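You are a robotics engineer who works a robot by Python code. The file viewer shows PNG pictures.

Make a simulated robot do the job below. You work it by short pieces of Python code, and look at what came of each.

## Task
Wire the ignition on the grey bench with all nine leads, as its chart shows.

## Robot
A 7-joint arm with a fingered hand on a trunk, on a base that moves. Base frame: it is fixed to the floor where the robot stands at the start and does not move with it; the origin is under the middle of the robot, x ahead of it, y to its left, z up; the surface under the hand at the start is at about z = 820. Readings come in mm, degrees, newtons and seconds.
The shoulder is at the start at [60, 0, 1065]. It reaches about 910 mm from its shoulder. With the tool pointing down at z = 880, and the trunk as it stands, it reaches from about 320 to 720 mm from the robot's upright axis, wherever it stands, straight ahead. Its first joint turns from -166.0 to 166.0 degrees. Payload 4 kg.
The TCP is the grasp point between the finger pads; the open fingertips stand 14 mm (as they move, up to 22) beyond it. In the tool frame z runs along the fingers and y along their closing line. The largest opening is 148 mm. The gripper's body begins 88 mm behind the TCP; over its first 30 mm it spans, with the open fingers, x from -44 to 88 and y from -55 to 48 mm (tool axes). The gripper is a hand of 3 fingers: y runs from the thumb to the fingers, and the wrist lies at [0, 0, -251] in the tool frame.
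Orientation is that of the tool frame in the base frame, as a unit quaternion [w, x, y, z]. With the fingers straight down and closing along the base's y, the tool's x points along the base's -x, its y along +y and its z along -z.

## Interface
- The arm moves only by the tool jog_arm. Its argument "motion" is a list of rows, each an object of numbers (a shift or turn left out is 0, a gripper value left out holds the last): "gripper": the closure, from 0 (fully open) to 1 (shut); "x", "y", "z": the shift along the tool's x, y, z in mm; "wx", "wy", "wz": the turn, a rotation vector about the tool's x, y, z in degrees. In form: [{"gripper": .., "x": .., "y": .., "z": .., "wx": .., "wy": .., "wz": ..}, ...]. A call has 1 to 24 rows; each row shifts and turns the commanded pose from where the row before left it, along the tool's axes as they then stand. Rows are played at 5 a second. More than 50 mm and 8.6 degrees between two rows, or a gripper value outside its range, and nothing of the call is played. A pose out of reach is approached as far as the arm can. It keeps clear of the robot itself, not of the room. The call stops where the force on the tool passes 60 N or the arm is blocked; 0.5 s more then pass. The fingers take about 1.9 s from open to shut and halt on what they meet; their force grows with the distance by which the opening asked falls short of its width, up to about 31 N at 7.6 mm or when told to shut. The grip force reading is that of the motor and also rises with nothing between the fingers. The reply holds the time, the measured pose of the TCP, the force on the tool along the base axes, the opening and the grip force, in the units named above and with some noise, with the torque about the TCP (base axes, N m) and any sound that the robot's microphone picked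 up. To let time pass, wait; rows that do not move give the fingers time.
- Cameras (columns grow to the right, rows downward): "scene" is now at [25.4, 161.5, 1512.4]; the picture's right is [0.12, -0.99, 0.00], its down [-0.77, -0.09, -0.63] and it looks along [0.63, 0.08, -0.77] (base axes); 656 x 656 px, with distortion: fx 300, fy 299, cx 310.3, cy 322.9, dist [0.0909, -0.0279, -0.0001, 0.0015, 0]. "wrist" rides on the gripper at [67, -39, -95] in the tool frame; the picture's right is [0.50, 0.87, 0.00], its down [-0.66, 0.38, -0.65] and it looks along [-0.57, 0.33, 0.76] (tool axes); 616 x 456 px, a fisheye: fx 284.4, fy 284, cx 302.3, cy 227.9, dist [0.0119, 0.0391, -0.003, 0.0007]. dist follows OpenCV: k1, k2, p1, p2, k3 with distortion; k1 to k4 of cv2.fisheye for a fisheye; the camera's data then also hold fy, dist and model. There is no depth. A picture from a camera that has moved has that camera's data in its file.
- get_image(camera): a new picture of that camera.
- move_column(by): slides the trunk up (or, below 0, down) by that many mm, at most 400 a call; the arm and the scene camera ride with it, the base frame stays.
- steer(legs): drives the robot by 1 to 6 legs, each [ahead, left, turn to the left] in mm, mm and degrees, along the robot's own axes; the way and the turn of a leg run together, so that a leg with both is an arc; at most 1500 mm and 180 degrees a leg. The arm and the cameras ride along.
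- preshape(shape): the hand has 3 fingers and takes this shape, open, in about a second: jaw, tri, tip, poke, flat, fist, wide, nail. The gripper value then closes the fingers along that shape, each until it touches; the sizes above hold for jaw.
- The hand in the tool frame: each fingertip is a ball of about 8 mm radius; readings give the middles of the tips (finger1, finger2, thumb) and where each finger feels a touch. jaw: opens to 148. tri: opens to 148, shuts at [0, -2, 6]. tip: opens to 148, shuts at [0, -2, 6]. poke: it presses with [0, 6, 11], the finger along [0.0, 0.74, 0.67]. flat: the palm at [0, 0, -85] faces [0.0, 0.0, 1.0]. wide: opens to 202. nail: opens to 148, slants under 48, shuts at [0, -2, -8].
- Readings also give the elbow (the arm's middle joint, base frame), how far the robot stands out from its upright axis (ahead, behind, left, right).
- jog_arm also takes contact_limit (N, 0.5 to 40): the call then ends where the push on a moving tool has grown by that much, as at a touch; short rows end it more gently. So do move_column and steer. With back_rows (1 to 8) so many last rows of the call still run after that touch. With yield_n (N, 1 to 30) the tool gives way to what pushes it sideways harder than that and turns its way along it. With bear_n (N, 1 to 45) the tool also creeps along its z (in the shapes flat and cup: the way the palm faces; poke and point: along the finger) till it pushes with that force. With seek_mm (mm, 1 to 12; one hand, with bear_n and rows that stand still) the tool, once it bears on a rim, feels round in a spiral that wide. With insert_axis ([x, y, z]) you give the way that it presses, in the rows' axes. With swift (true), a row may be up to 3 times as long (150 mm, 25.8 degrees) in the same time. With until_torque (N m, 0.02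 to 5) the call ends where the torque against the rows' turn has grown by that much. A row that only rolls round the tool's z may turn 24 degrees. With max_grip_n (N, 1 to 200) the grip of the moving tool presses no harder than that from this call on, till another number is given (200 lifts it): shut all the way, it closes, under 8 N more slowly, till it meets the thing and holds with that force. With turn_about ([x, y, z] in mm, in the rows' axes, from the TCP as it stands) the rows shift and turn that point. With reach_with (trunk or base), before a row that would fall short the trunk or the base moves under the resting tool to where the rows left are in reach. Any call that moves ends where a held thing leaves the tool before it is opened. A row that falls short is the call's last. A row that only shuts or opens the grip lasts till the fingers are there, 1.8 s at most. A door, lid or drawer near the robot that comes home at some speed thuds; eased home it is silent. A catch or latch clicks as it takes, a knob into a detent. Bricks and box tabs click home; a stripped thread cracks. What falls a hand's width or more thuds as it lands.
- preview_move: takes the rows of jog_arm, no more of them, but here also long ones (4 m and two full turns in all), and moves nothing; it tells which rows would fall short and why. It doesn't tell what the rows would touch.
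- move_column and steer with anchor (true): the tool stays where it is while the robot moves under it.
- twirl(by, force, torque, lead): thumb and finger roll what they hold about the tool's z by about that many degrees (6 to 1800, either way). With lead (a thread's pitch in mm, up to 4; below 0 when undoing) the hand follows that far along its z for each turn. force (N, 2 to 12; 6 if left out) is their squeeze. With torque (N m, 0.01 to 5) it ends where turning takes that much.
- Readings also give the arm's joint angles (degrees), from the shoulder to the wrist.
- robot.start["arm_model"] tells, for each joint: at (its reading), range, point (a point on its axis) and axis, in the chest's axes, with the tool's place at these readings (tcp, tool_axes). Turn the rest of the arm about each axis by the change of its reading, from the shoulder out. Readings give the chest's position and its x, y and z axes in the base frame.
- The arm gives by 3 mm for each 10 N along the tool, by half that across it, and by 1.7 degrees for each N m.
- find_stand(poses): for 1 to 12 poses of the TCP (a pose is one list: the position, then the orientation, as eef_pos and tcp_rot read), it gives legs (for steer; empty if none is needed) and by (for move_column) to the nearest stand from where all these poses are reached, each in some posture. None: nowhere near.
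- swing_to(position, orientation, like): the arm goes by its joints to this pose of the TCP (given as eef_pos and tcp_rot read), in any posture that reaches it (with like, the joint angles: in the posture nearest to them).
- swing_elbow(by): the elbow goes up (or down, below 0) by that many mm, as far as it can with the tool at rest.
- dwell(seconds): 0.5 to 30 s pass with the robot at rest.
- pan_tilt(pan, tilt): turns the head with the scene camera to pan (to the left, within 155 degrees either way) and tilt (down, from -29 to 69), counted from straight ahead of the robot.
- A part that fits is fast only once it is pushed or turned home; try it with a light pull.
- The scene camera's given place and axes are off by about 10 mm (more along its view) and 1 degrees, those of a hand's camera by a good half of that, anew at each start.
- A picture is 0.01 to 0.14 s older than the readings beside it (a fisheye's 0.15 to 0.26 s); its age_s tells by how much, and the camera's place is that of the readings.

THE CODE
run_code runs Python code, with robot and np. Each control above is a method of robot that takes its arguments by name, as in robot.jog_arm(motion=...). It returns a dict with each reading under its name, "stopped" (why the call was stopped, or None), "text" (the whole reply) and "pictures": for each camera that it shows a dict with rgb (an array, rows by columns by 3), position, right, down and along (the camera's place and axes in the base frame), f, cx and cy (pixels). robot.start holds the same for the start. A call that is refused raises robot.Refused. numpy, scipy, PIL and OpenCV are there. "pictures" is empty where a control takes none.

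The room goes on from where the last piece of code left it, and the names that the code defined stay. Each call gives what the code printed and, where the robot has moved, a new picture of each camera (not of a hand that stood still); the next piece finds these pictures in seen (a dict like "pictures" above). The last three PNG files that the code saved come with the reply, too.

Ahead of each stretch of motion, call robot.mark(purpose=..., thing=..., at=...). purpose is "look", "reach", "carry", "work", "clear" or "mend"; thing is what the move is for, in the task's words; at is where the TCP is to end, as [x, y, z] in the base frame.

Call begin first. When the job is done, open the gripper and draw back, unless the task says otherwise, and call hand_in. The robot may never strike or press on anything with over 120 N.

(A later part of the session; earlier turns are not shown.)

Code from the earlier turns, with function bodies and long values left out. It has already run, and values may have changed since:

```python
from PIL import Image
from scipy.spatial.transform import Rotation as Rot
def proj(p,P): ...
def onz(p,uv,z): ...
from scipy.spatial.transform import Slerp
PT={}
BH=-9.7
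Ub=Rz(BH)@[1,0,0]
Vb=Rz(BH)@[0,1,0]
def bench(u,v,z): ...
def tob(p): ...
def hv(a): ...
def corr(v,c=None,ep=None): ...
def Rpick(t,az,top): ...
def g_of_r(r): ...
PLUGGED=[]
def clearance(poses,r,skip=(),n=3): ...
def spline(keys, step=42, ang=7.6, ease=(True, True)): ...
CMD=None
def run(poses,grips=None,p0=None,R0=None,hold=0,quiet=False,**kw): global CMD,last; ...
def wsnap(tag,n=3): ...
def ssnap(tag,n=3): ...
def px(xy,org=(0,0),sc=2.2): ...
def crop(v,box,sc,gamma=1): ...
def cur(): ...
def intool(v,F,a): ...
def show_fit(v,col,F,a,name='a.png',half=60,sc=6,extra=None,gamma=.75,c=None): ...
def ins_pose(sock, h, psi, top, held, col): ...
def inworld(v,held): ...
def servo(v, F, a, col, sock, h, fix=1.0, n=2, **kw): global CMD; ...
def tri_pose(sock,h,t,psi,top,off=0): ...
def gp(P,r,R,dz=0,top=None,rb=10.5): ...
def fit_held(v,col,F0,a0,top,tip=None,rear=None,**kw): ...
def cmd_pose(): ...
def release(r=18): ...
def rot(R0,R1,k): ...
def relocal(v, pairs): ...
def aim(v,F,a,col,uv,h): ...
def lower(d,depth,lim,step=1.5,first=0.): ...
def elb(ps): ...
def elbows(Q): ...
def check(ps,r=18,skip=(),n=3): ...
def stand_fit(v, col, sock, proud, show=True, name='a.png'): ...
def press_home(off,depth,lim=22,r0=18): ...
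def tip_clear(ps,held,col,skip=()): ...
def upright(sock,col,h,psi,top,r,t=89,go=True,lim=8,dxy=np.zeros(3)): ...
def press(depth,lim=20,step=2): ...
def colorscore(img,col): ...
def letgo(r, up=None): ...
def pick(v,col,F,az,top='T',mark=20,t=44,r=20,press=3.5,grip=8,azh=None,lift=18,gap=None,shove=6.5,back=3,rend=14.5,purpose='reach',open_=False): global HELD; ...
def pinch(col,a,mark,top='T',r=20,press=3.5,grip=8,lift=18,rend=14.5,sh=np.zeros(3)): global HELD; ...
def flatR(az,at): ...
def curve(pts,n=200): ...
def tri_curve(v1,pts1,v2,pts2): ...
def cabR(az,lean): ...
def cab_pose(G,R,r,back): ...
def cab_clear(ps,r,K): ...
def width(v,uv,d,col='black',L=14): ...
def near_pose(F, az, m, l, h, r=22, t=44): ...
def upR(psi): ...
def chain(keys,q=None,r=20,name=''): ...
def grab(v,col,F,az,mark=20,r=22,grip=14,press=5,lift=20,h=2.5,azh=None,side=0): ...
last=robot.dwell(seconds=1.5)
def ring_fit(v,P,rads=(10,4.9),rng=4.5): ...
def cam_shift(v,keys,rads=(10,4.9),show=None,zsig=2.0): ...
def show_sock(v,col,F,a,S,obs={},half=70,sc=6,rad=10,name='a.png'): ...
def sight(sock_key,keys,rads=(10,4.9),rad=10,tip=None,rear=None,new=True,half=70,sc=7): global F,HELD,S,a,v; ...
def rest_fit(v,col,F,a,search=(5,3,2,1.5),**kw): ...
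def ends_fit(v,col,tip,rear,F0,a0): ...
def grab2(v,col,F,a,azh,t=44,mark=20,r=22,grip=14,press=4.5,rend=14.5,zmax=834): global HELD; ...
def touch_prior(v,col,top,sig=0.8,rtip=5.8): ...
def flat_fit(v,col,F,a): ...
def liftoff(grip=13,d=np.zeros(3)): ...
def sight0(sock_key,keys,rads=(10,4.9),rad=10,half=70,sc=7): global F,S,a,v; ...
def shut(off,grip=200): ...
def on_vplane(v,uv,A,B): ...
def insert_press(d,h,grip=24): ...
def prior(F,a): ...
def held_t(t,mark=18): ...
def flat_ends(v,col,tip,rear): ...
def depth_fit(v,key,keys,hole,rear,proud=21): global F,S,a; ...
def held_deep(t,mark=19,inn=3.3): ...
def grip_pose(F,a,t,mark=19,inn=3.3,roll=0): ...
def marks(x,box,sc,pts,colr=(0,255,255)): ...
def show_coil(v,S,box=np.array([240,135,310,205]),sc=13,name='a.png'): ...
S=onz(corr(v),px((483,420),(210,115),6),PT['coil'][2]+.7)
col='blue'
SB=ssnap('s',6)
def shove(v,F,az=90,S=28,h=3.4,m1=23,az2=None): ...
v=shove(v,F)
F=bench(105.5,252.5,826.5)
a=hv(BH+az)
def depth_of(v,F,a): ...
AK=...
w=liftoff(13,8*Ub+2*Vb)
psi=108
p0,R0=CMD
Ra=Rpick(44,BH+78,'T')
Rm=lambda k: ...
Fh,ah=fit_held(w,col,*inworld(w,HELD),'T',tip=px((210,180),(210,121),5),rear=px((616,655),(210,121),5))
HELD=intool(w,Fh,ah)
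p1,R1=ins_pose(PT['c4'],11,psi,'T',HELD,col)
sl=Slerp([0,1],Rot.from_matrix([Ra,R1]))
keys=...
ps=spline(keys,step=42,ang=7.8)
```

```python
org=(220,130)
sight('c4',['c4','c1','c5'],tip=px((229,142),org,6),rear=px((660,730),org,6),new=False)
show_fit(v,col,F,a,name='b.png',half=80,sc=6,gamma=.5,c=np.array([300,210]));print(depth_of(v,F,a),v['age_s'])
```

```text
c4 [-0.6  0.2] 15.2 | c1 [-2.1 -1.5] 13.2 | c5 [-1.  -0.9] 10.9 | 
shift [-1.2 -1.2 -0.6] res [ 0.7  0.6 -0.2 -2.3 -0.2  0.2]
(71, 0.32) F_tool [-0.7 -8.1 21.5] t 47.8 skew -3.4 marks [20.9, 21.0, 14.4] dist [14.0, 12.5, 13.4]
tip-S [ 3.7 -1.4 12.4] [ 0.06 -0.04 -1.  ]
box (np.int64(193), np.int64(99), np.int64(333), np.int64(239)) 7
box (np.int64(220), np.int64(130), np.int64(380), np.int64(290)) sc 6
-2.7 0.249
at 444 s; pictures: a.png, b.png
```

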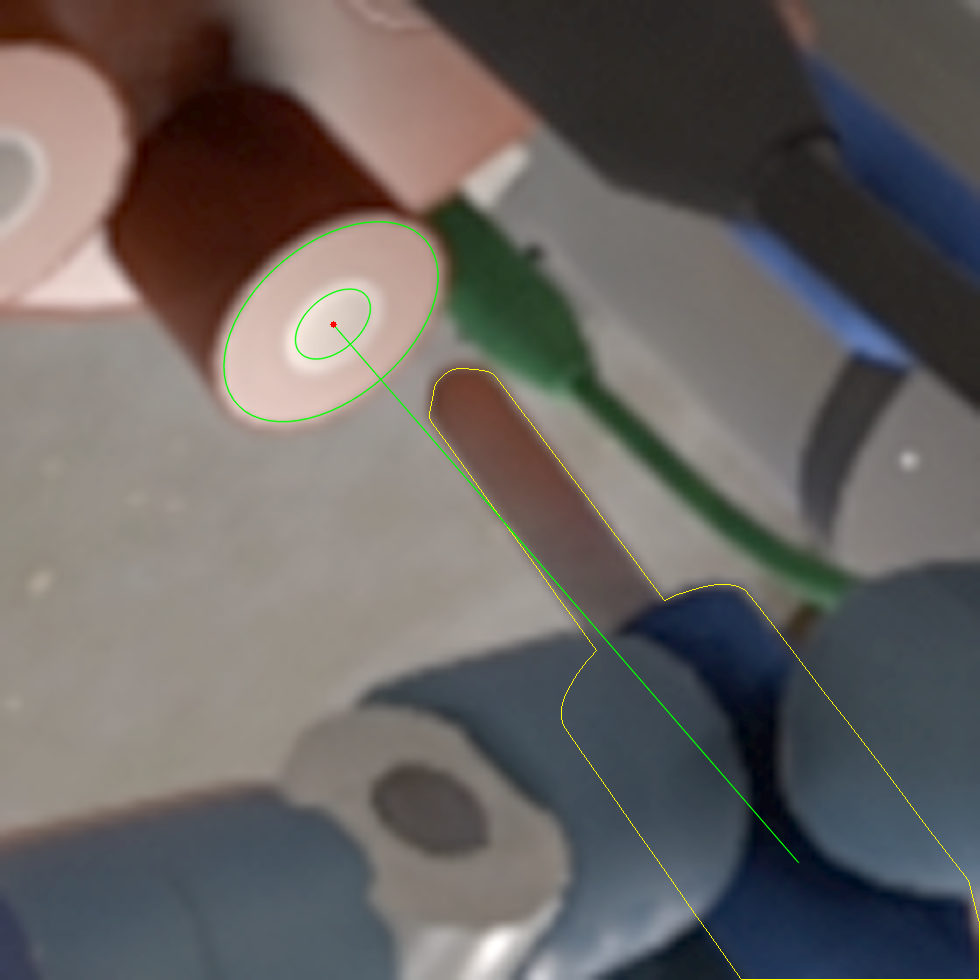

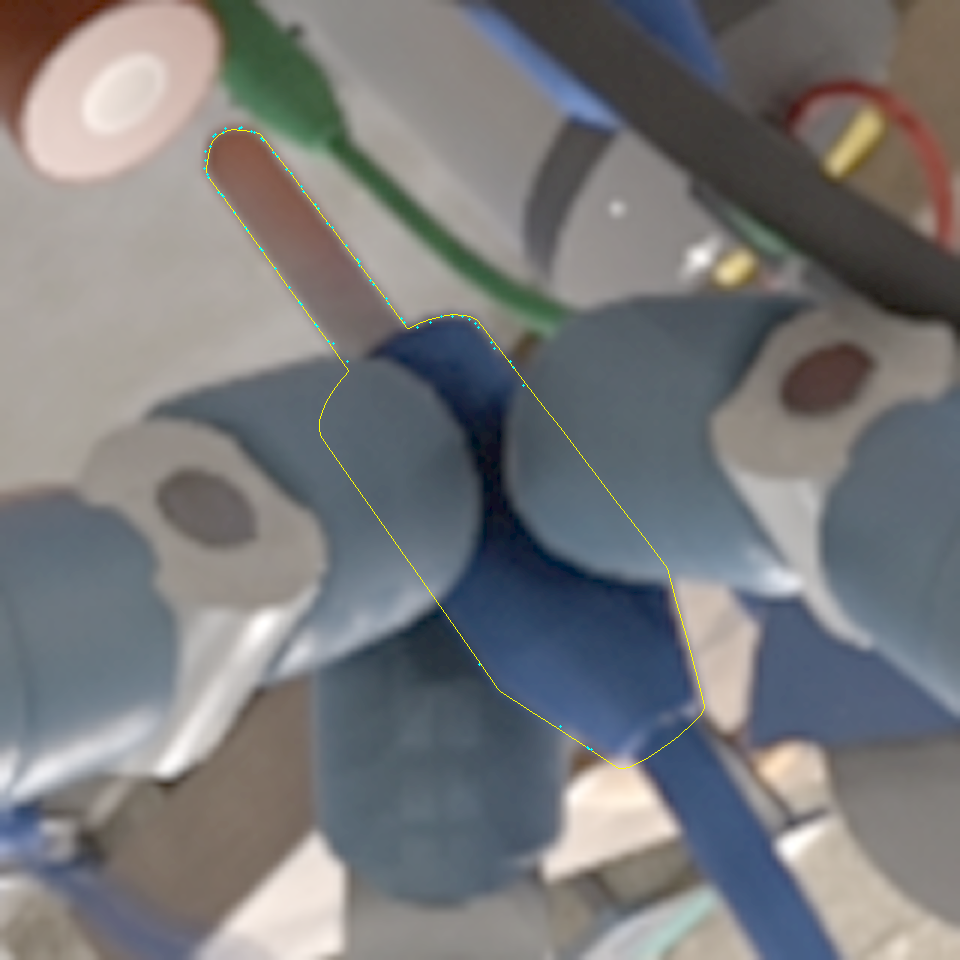

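```python
servo(v,F,a,col,S+[-.3,.6,0],3.5,fix=0,n=2,hold=2)
sight0('c4',['c4','c1','c5'],half=50,sc=9);Image.fromarray(crop(v,(220,130,380,290),6,.5)).save('b.png')
```

```text
t 445.8 stop None p [723.7 217.4 976.2] F [-0.6, 0.6, 0.1] M [0.0, -0.03, -0.01] w 18.5 ff 12.6 tips [[11.9, 4.8, 4.0], [-14.0, 3.2, 4.4], [-0.2, -8.3, 1.9]] q [-42, 37, -23, 91, -36, 63, 114] {'mean force': [-0.36, -0.1, 0.24], 'touch': [[7.1, 3.6, 3.7], [-8.1, 3.3, 4.4], [0.2, -5.4, 5.9]]}
   err [ 0.6  0.2 -2.1] [-0.    0.02  0.1 ]
c4 [0.8 2.4] 10.9 | c1 [-1.  -0.2] 14.9 | c5 [-0.4  0.3] 10.9 | 
shift [-0.7 -0.8 -1.6] res [ 0.9  1.  -0.1 -2.4 -0.2  0.1]
tip-S [-0.4 -0.   2.5] [ 0.06 -0.04 -1.  ]
box (np.int64(220), np.int64(121), np.int64(320), np.int64(221)) 9
at 446 s; pictures: scene, wrist, a.png, b.png
```

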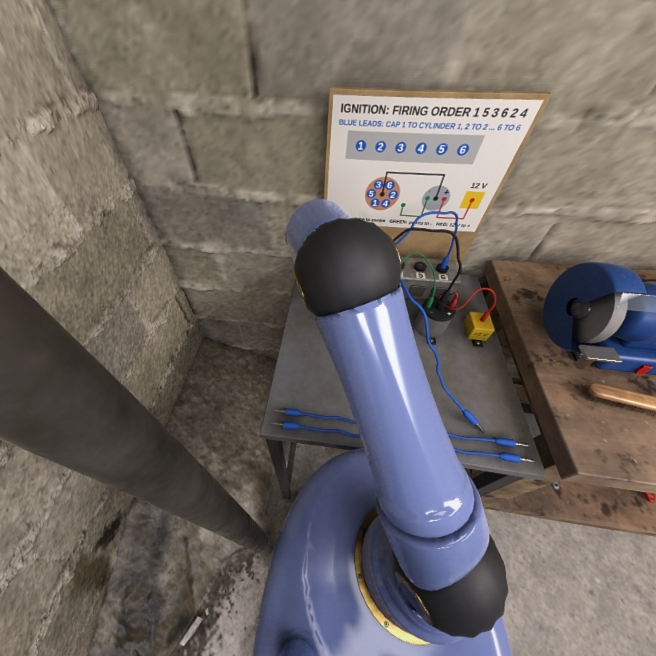

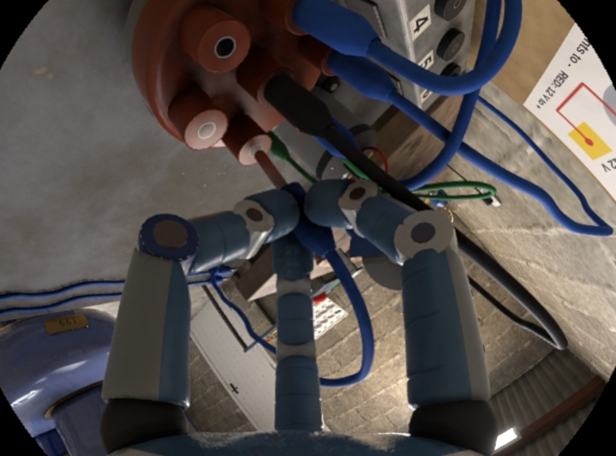

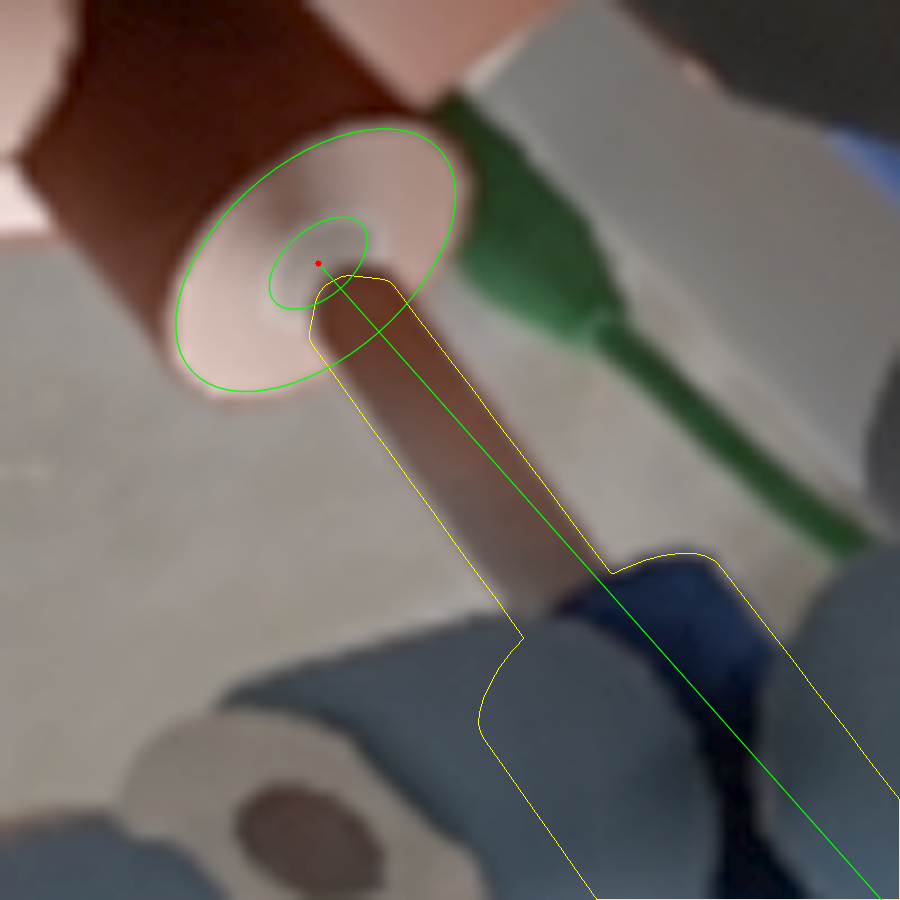

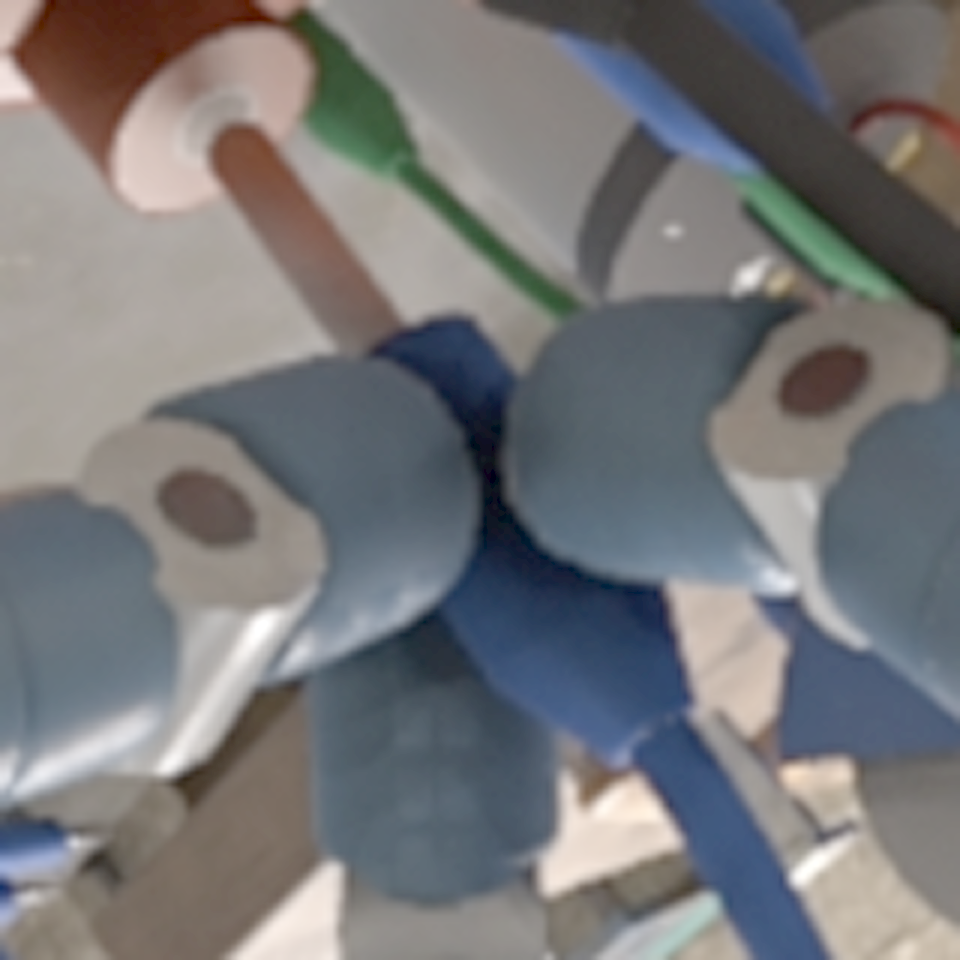

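```python
def lower2(d,a,h,lim=4.5,depth=17):
    # down to the mouth, then ease the boot over the hole's axis while going in
    p0,R0=cur();sh=np.r_[a[:2]*42,0];ps=[]
    for z in np.arange(0,h+depth+.1,2.2):
        k=np.clip((z-h-2)/6,0,1);ps.append((p0+d+k*sh-[0,0,z],R0))
    run(ps,None,p0,R0,contact_limit=lim);print('moved',(cur()[0]-p0).round(1))
robot.mark(purpose='work',thing='blue lead 4: put the pin into cap tower 4',at=list(v['tcp']-[0,0,14]))
lower2(np.array([.1,.2,0]),a,2.5)
v=wsnap('s',3);Image.fromarray(crop(v,(220,130,380,290),6,.5)).save('b.png')
upright(PT['c4'],col,38,115,'T',20,t=78,go=False)
```

```text
t 448.4 stop stopped in row 8: the force on the tool changed by as much as was asked; the commanded pose now lies on the row's line, as far along as the tool got p [725.4 216.6 965.3] F [-3.0, 1.7, 1.3] M [0.04, -0.01, 0.03] w 17.5 ff 12.9 tips [[11.9, 4.8, 4.0], [-14.0, 4.9, 3.8], [-0.2, -8.3, 1.9]] q [-41, 38, -23, 91, -36, 62, 114] {'touch': [[7.2, 4.6, 3.3], [-7.8, 3.8, 3.8], [-0.7, -7.4, 9.9]], 'stopped in row 8': "the force on the tool changed by as much as was asked; the commanded pose now lies on the row's line, as far along as the tool got"}
   err [-1.1  0.7  6.2] [ 0.03 -0.03 -0.16]
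moved [  1.4  -0.9 -11.4]
n 6 q end [-16.  30.  -8.  89.  -9.  58.  79.   0.] qmin [-39.  30. -21.  89. -34.  57.  79.] qmax [-16.  37.  -8.  92.  -9.  61. 111.   0.] pole min 230.0 end 301.0 elbow [ 412.  271. 1337.]
[('plc2', (6.5, 5, 8)), ('plc0', (7.1, 0, 8)), ('twc4', (16.6, 0, 0))]
[0.7, 1.2, 1.8, 2.6, 3.5, 3.6]
at 449 s; pictures: scene, wrist, b.png
```

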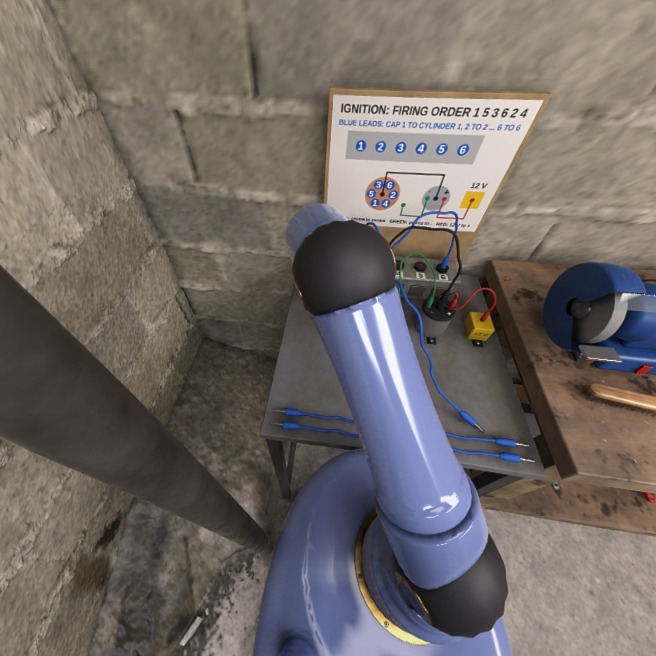

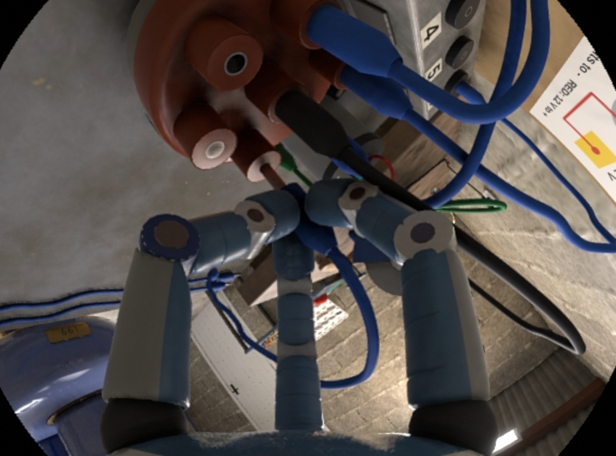

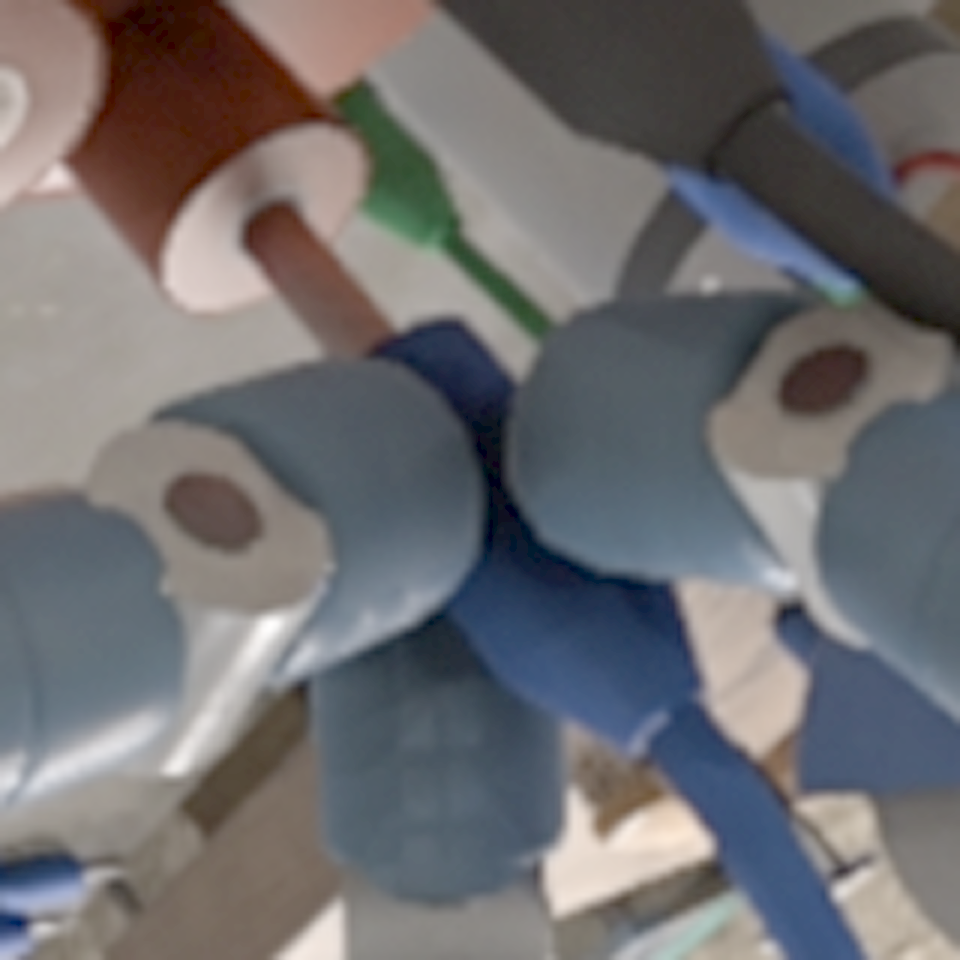

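```python
lower(np.array([-1.3,.8,0]),6,4.5,step=2)
v=upright(PT['c4'],col,38,115,'T',20,t=78,dxy=np.array([-.8,-.5,0]))
F,a,off=stand_fit(v,col,PT['c4']+[-1,-.8,-.7],19);Image.fromarray(crop(v,(170,40,520,340),3,.5)).save('b.png')
```

```text
t 449.8 stop stopped in row 4: the force on the tool changed by as much as was asked; the commanded pose now lies on the row's line, as far along as the tool got p [723.7 216.9 964.3] F [-0.6, -0.2, 2.1] M [0.06, -0.04, 0.03] w 16.6 ff 12.5 tips [[11.9, 4.8, 4.0], [-14.0, 4.9, 3.8], [0.2, -7.6, 2.3]] q [-42, 38, -23, 92, -36, 62, 115] {'touch': [[6.5, 5.4, 3.6], [-7.1, 4.0, 4.7], [-1.5, -6.1, 7.4]], 'stopped in row 4': "the force on the tool changed by as much as was asked; the commanded pose now lies on the row's line, as far along as the tool got"}
   err [-0.2 -0.3  5.1] [-0.17 -0.07  0.14]
moved [-1.1  0.4 -1. ]
n 6 q end [-16.  30.  -8.  89.  -9.  58.  79.   0.] qmin [-40.  30. -21.  89. -34.  57.  79.] qmax [-16.  37.  -8.  92.  -9.  60. 112.   0.] pole min 229.0 end 301.0 elbow [ 411.  270. 1338.]
[('plc2', (6.4, 5, 8)), ('plc0', (7.9, 0, 8)), ('twc4', (17.3, 0, 0))]
[1.2, 1.3, 1.8, 2.6, 3.4, 3.6]
t 453.1 stop None p [726.2 205.9 968.7] F [0.5, 0.6, -0.1] M [0.01, -0.04, 0.03] w 25.2 ff 0.0 tips [[17.9, 11.7, 5.9], [-16.8, 10.1, 6.6], [0.0, -20.0, 5.8]] q [-16, 30, -9, 89, -9, 58, 78] {}
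   err [ 0.4 -1.1  0.3] [-0.15  0.09 -0.2 ]
(48, 0.43) F-sock [-2.5 -1.2 16.2] a [ 0.07  0.08 -0.99] grip at 22.5 offset [-4.5 -1.9 -0.5] tool [-4.8  0.6  0.6]
box (np.int64(221), np.int64(126), np.int64(361), np.int64(266)) sc 5
at 453 s; pictures: scene, wrist, a.png, b.png
```

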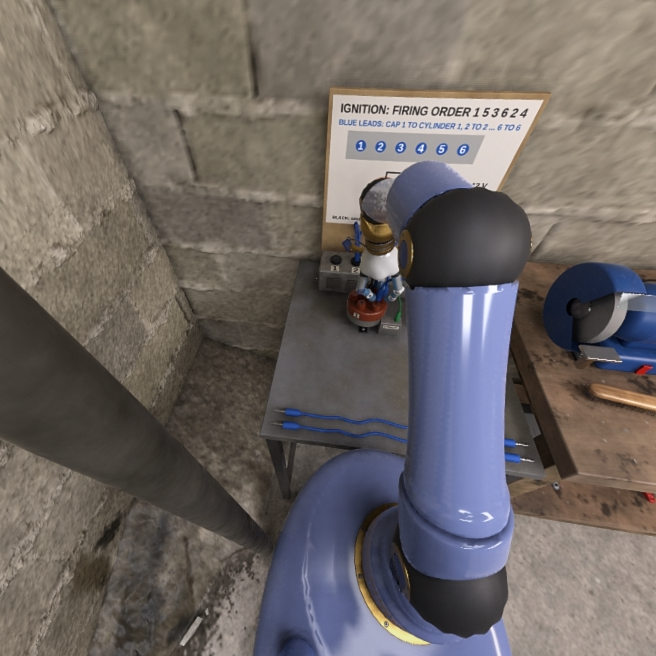

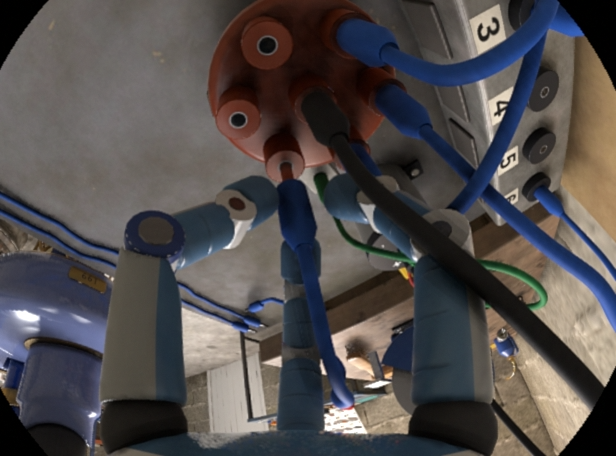

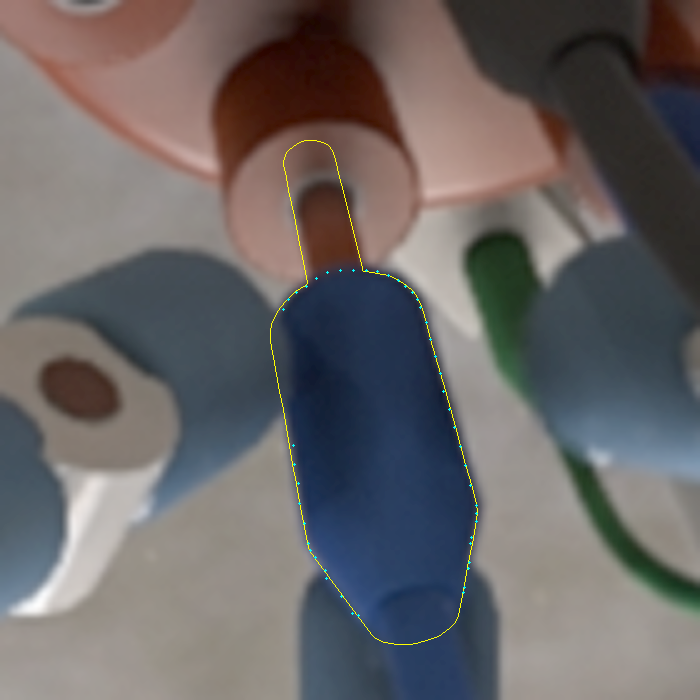

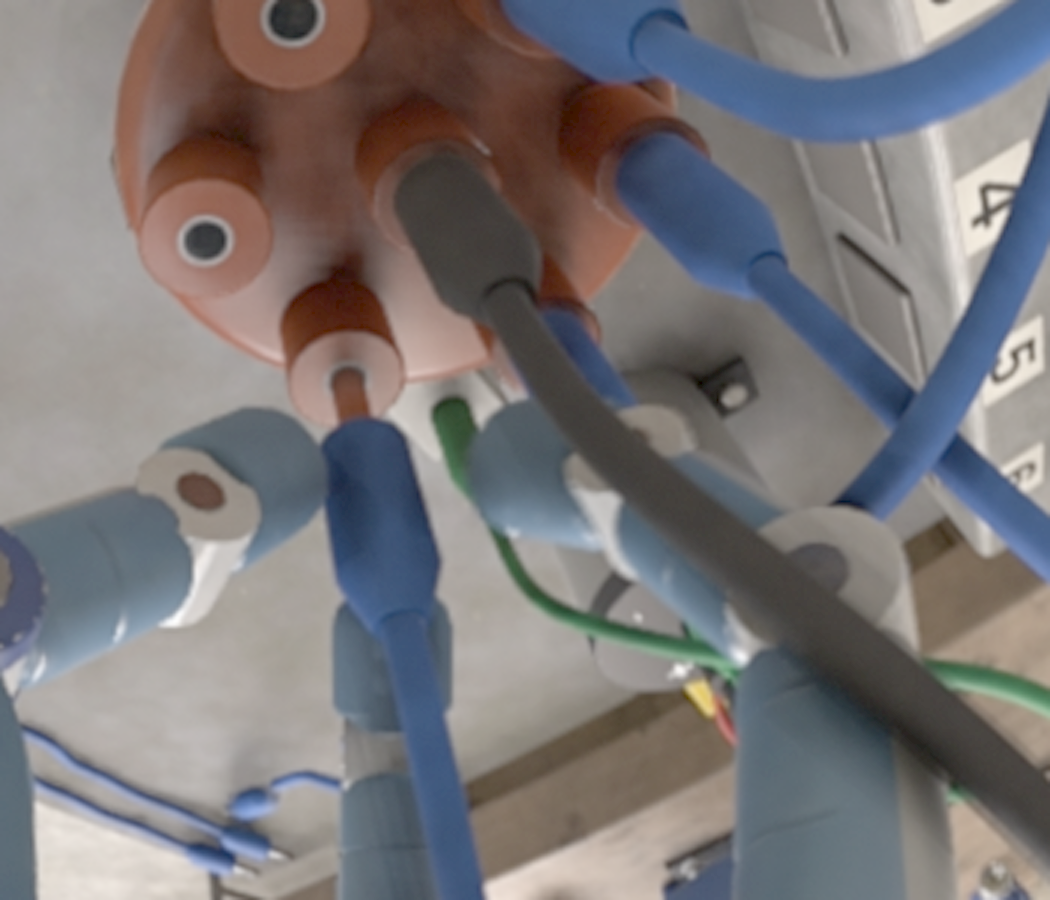

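```python
rr=shut(np.array([-1.5,-.3,-1.5]),28)
if rr.max()<17 and rr.min()>9 and last['force'][2]<8:
    press(30,lim=22,step=2.5)
v=wsnap('s',3);Image.fromarray(crop(v,(220,130,380,290),6,.5)).save('c.png')
```

```text
shut [-1.4, 0.3, 1.8] 17.4 [[7.8, 4.2, 6.6], [-5.7, 1.9, 5.7], [-0.1, -9.2, 7.1]] r [15.7 13.  15.8] z [6.1 6.  5.8]
t 457.5 stop None p [724.8 208.9 947.1] F [2.0, 1.9, 16.1] M [0.08, -0.07, -0.03] w 13.4 ff 28.4 tips [[10.3, 7.6, 5.1], [-7.7, 7.2, 3.5], [0.3, -12.5, 3.3]] q [-16, 32, -9, 91, -9, 54, 79] {'touch': [[7.5, 4.6, 4.2], [-5.4, 5.3, 4.3], [-0.3, -7.1, 5.1]], 'heard': 'snap'}
   err [0.4 2.8 9.8] [ 0.1  -0.45  0.09]
HEARD snap moved [  1.1   1.9 -22.1]
at 458 s; pictures: scene, wrist, c.png
```

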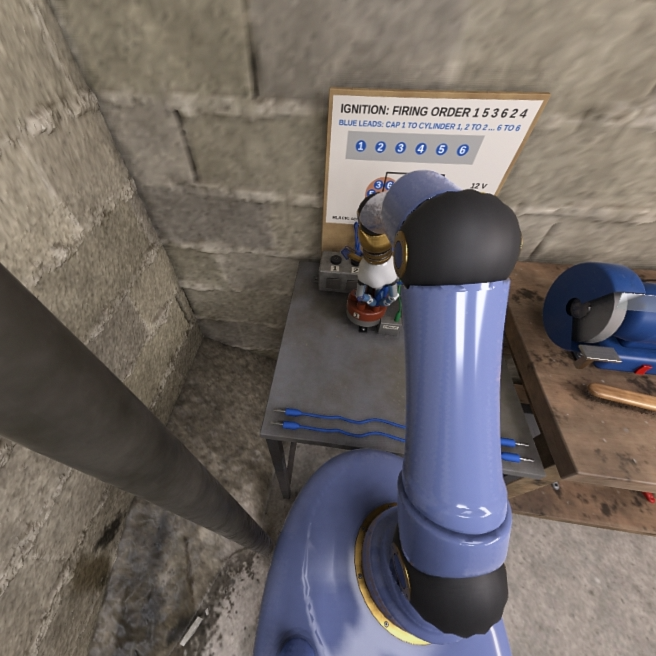

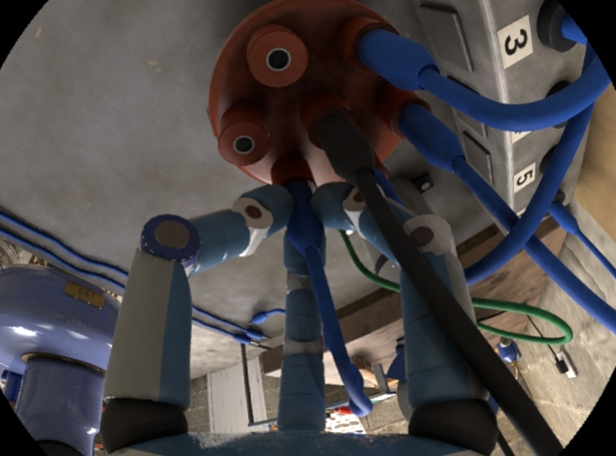

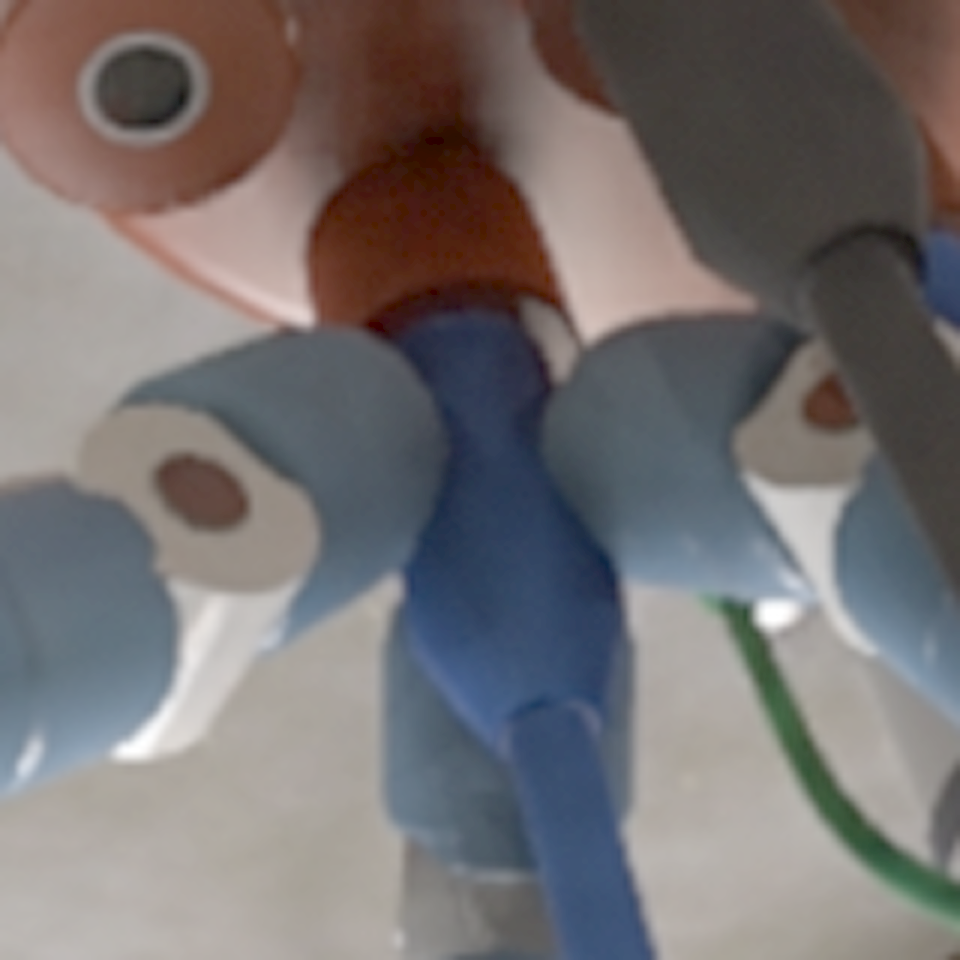

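```python
PLUGGED.append('c4')
q=corr(SB);T_=onz(q,np.array([483,431.]),821.5);B_=onz(q,np.array([463,408.]),838);print(tob(T_),tob(B_))
ag=(T_-B_)/np.linalg.norm(T_-B_);Fg=T_-30*ag;azg=(np.degrees(np.arctan2(ag[1],ag[0]))-BH+180)%360-180;print(azg,proj(corr(v),np.array([T_,Fg,B_])))
Rg=Rpick(43,BH+azg,'T');pg=gp(Fg-20.5*ag,22,Rg,26,'T')
robot.mark(purpose='clear',thing='blue lead 4, cap end',at=list(bench(290,90,1003)))
p0,R0=letgo(19)
e=hv(BH+130)
keys=[(p0,R0),(p0+[0,0,25]+1*e,R0),(p0+[0,0,46]+12*e,R0),(p0+[0,0,56]+48*e,R0),(bench(215,70,1000),upR(150)),(bench(115,-40,965),upR(195)),(pg+[0,0,30]+14*Vb-10*Ub,Slerp([0,1],Rot.from_matrix([upR(195),Rg]))([.8]).as_matrix()[0]),(pg,Rg)]
ps=spline(keys,step=42,ang=7.6);check(ps,22)
run(ps[:5],[g_of_r(19)]+[g_of_r(25)]*4,p0,R0,quiet=True);print(last['force'],last['stopped'])
w=wsnap('s',2);Image.fromarray(crop(w,(0,0,616,456),2,.7)).save('b.png')
```

```text
[  67.5 -193.6  821.5] [ 107.68 -154.25  838.  ]
-135.6016765356499 [[247.98 322.54]
 [248.87 319.55]
 [249.84 316.33]]
n 21 q end [ -0.  36.  -9. 116. -32.  61. -29.   0.] qmin [-21.   1.  -9.  90. -32.  50. -30.] qmax [  4.  36.   0. 130.   0.  61.  81.   0.] pole min 280.0 end 367.0 elbow [ 434.  209. 1315.]
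[('plc4', (3.4, 0, 8)), ('plc2', (5.0, 0, 8)), ('plc0', (8.3, 0, 9))]
[0.5, 0.2, -0.3] None
at 460 s; pictures: scene, wrist, b.png
```

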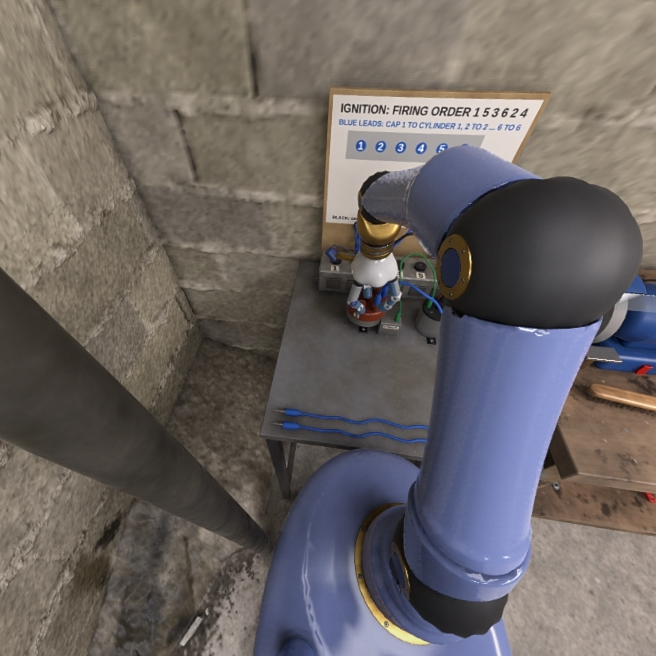

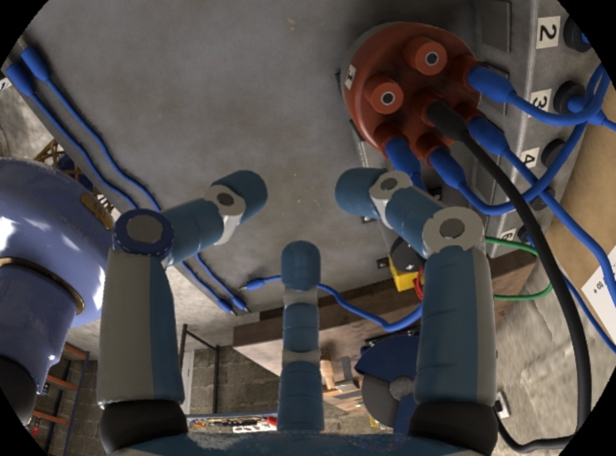

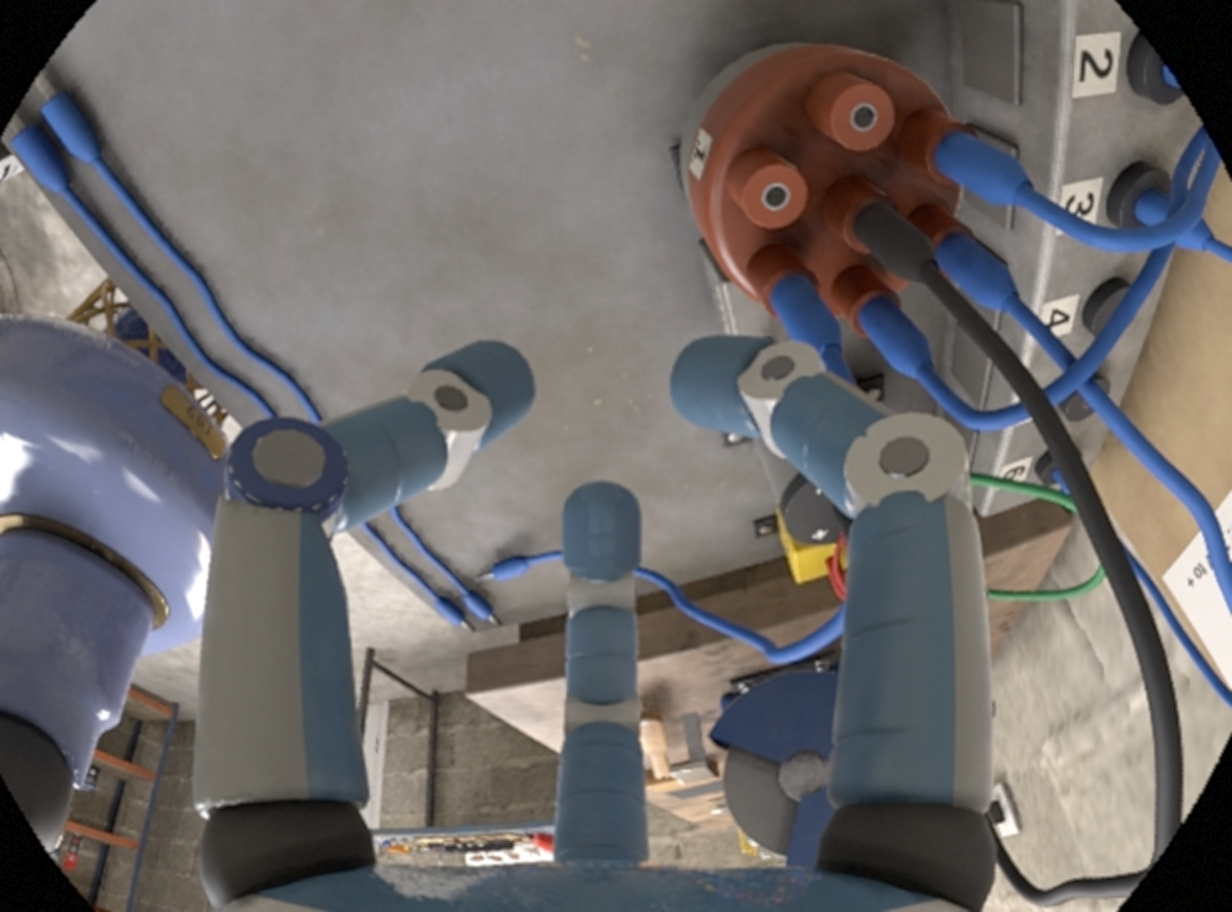

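```python
VE=w;q=corr(w)
T_=onz(q,px((476,579),(0,0),2),822);print(tob(T_))
for z in (827,832,838): print(tob(onz(q,px((529,563),(0,0),2),z)))
Fg,ag,azg=rest_fit(w,col,Fg,ag,search=(3,2,1.5),extra_uv=[(30,px((476,579),(0,0),2)),(-36.3,px((529,563),(0,0),2))]);show_fit(w,col,Fg,ag,half=30,sc=12)
Rg=Rpick(43,BH+azg,'T');pg=gp(Fg-20.5*ag,22,Rg,24,'T')
p0,R0=CMD
keys=[(p0,R0),(bench(215,62,1000),upR(152)),(bench(115,-40,965),upR(195)),(pg+[0,0,30]+14*Vb-10*Ub,Slerp([0,1],Rot.from_matrix([upR(195),Rg]))([.8]).as_matrix()[0]),(pg,Rg)]
ps=spline(keys,step=42,ang=7.6);check(ps,22);print(tob(p0))
```

```text
[  64.15 -197.73  822.  ]
[ 119.81 -186.42  827.  ]
[ 122.82 -179.72  832.  ]
[ 126.43 -171.69  838.  ]
(59, 0.57) F [  91.4 -187.5  827. ] az -159.3 pitch 11.0 mid z 830.6
box (np.int64(220), np.int64(254), np.int64(280), np.int64(314)) sc 12
n 16 q end [  7.  43. -12. 102. -18.  72. -28.   0.] qmin [-14.   1. -12. 102. -18.  50. -29.] qmax [  8.  43.  -0. 130.   0.  72.  58.   0.] pole min 289.0 end 409.0 elbow [ 454.  171. 1286.]
[('table', (26.5, 15, 8)), ('plc4', (58.7, 0, 8)), ('plcoil', (65.6, 15, 29))]
[255.09  79.9  999.66]
at 460 s; pictures: a.png
```

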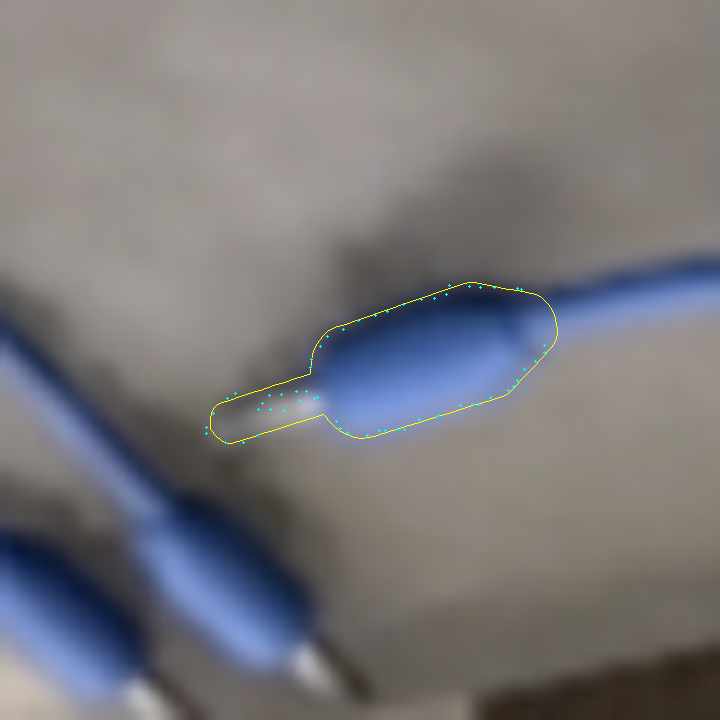

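```python
robot.mark(purpose='reach',thing='blue lead 4, other plug',at=list(pg))
run(ps,[g_of_r(25)]*5+[g_of_r(22)]*(len(ps)-5),hold=2)
v=wsnap('h',4);show_fit(v,col,Fg,ag,half=80,sc=5,gamma=.7)
SC=ssnap('s',6);Image.fromarray(crop(SC,(310,190,510,390),5,.75)).save('b.png')
```

```text
t 464.0 stop None p [471.7  13.3 869.7] F [0.0, 0.0, -0.4] M [-0.01, 0.02, -0.02] w 28.5 ff 0.1 tips [[19.2, 10.9, 6.7], [-18.9, 10.8, 7.2], [0.3, -22.5, 5.5]] q [7, 43, -12, 101, -19, 73, -28] {'mean force': [0.36, -0.4, -0.3]}
   err [ 1.8 -0.2  4.8] [-0.4   0.7  -0.05]
box (np.int64(251), np.int64(112), np.int64(411), np.int64(272)) sc 5
at 464 s; pictures: scene, wrist, a.png, b.png
```

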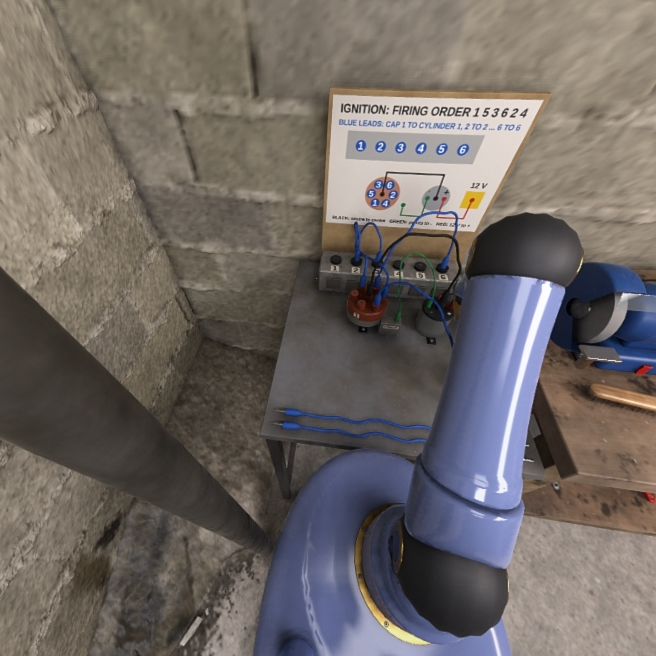

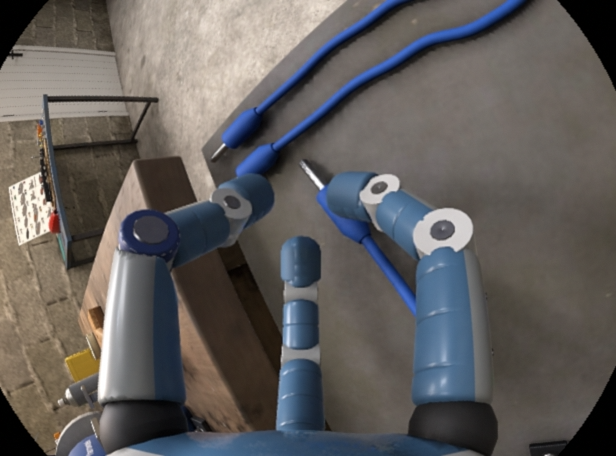

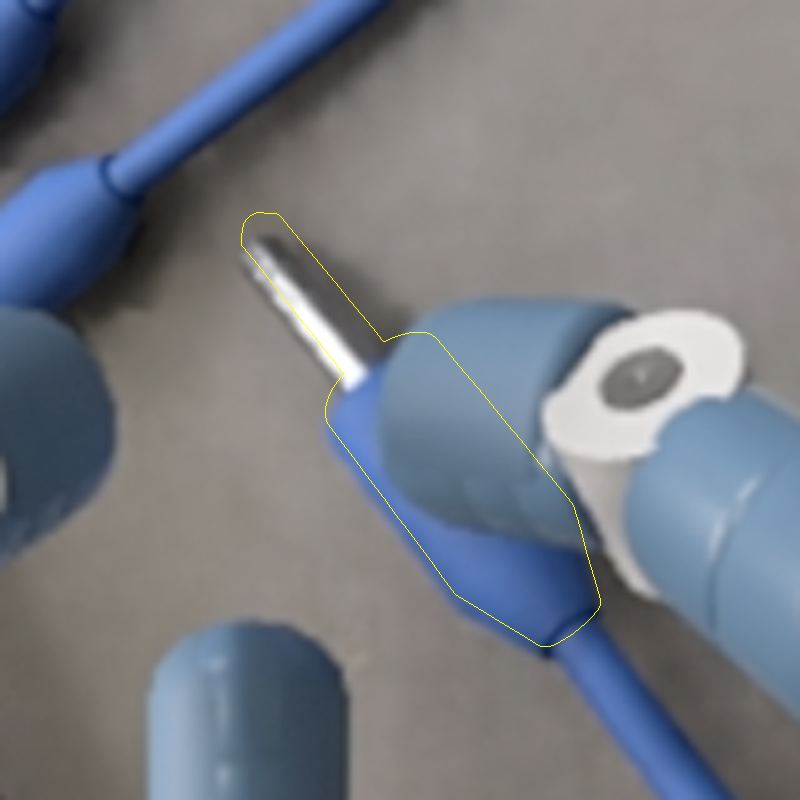

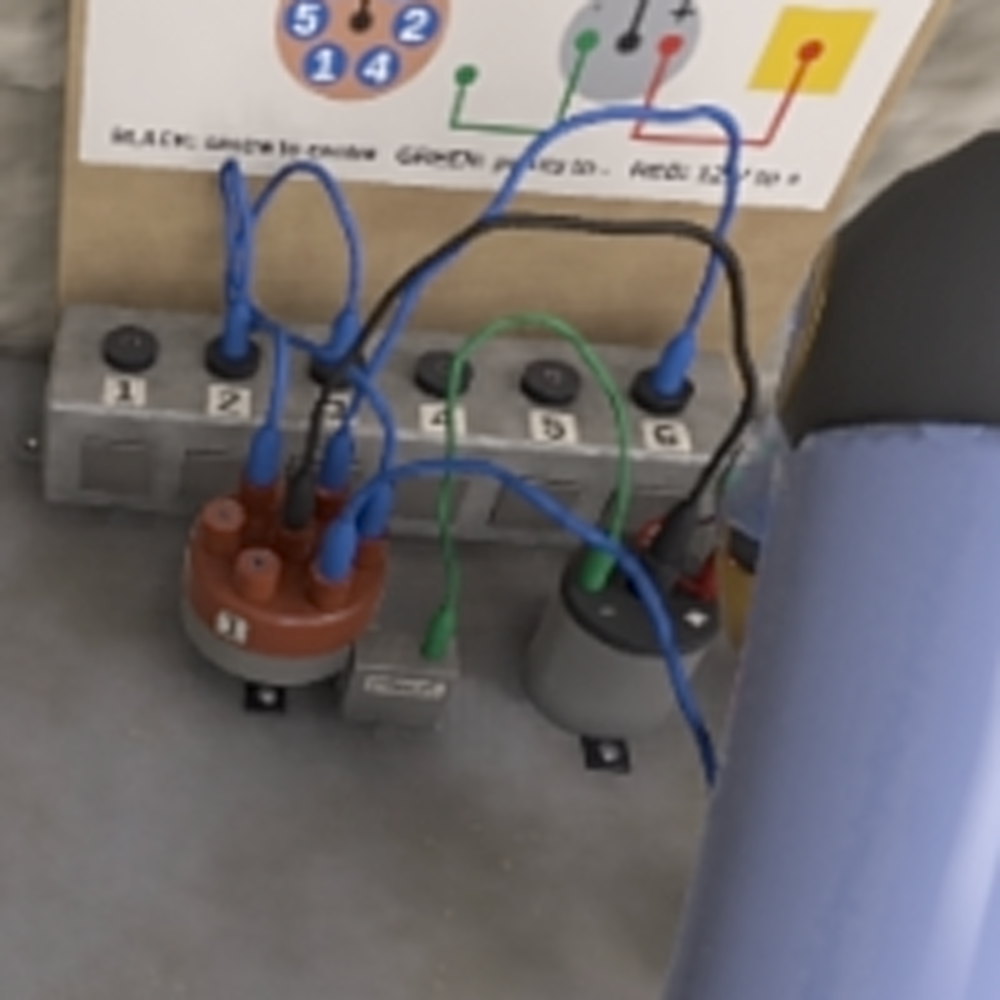

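```python
org=(251,112)
F,a,az=ends_fit(v,col,px((256,246),org,5),px((570,638),org,5),Fg,ag);show_fit(v,col,F,a,half=80,sc=5,gamma=.7);print(v['age_s'],cur()[0],CMD[0])
```

```text
(62, 0.36) F [  93.7 -187.3  828.6] az -156.8 pitch 14.3 mid z 833.2
box (np.int64(251), np.int64(116), np.int64(411), np.int64(276)) sc 5
0.251 [471.7   13.33 870.05] [469.88  13.41 864.89]
at 464 s; pictures: a.png
```

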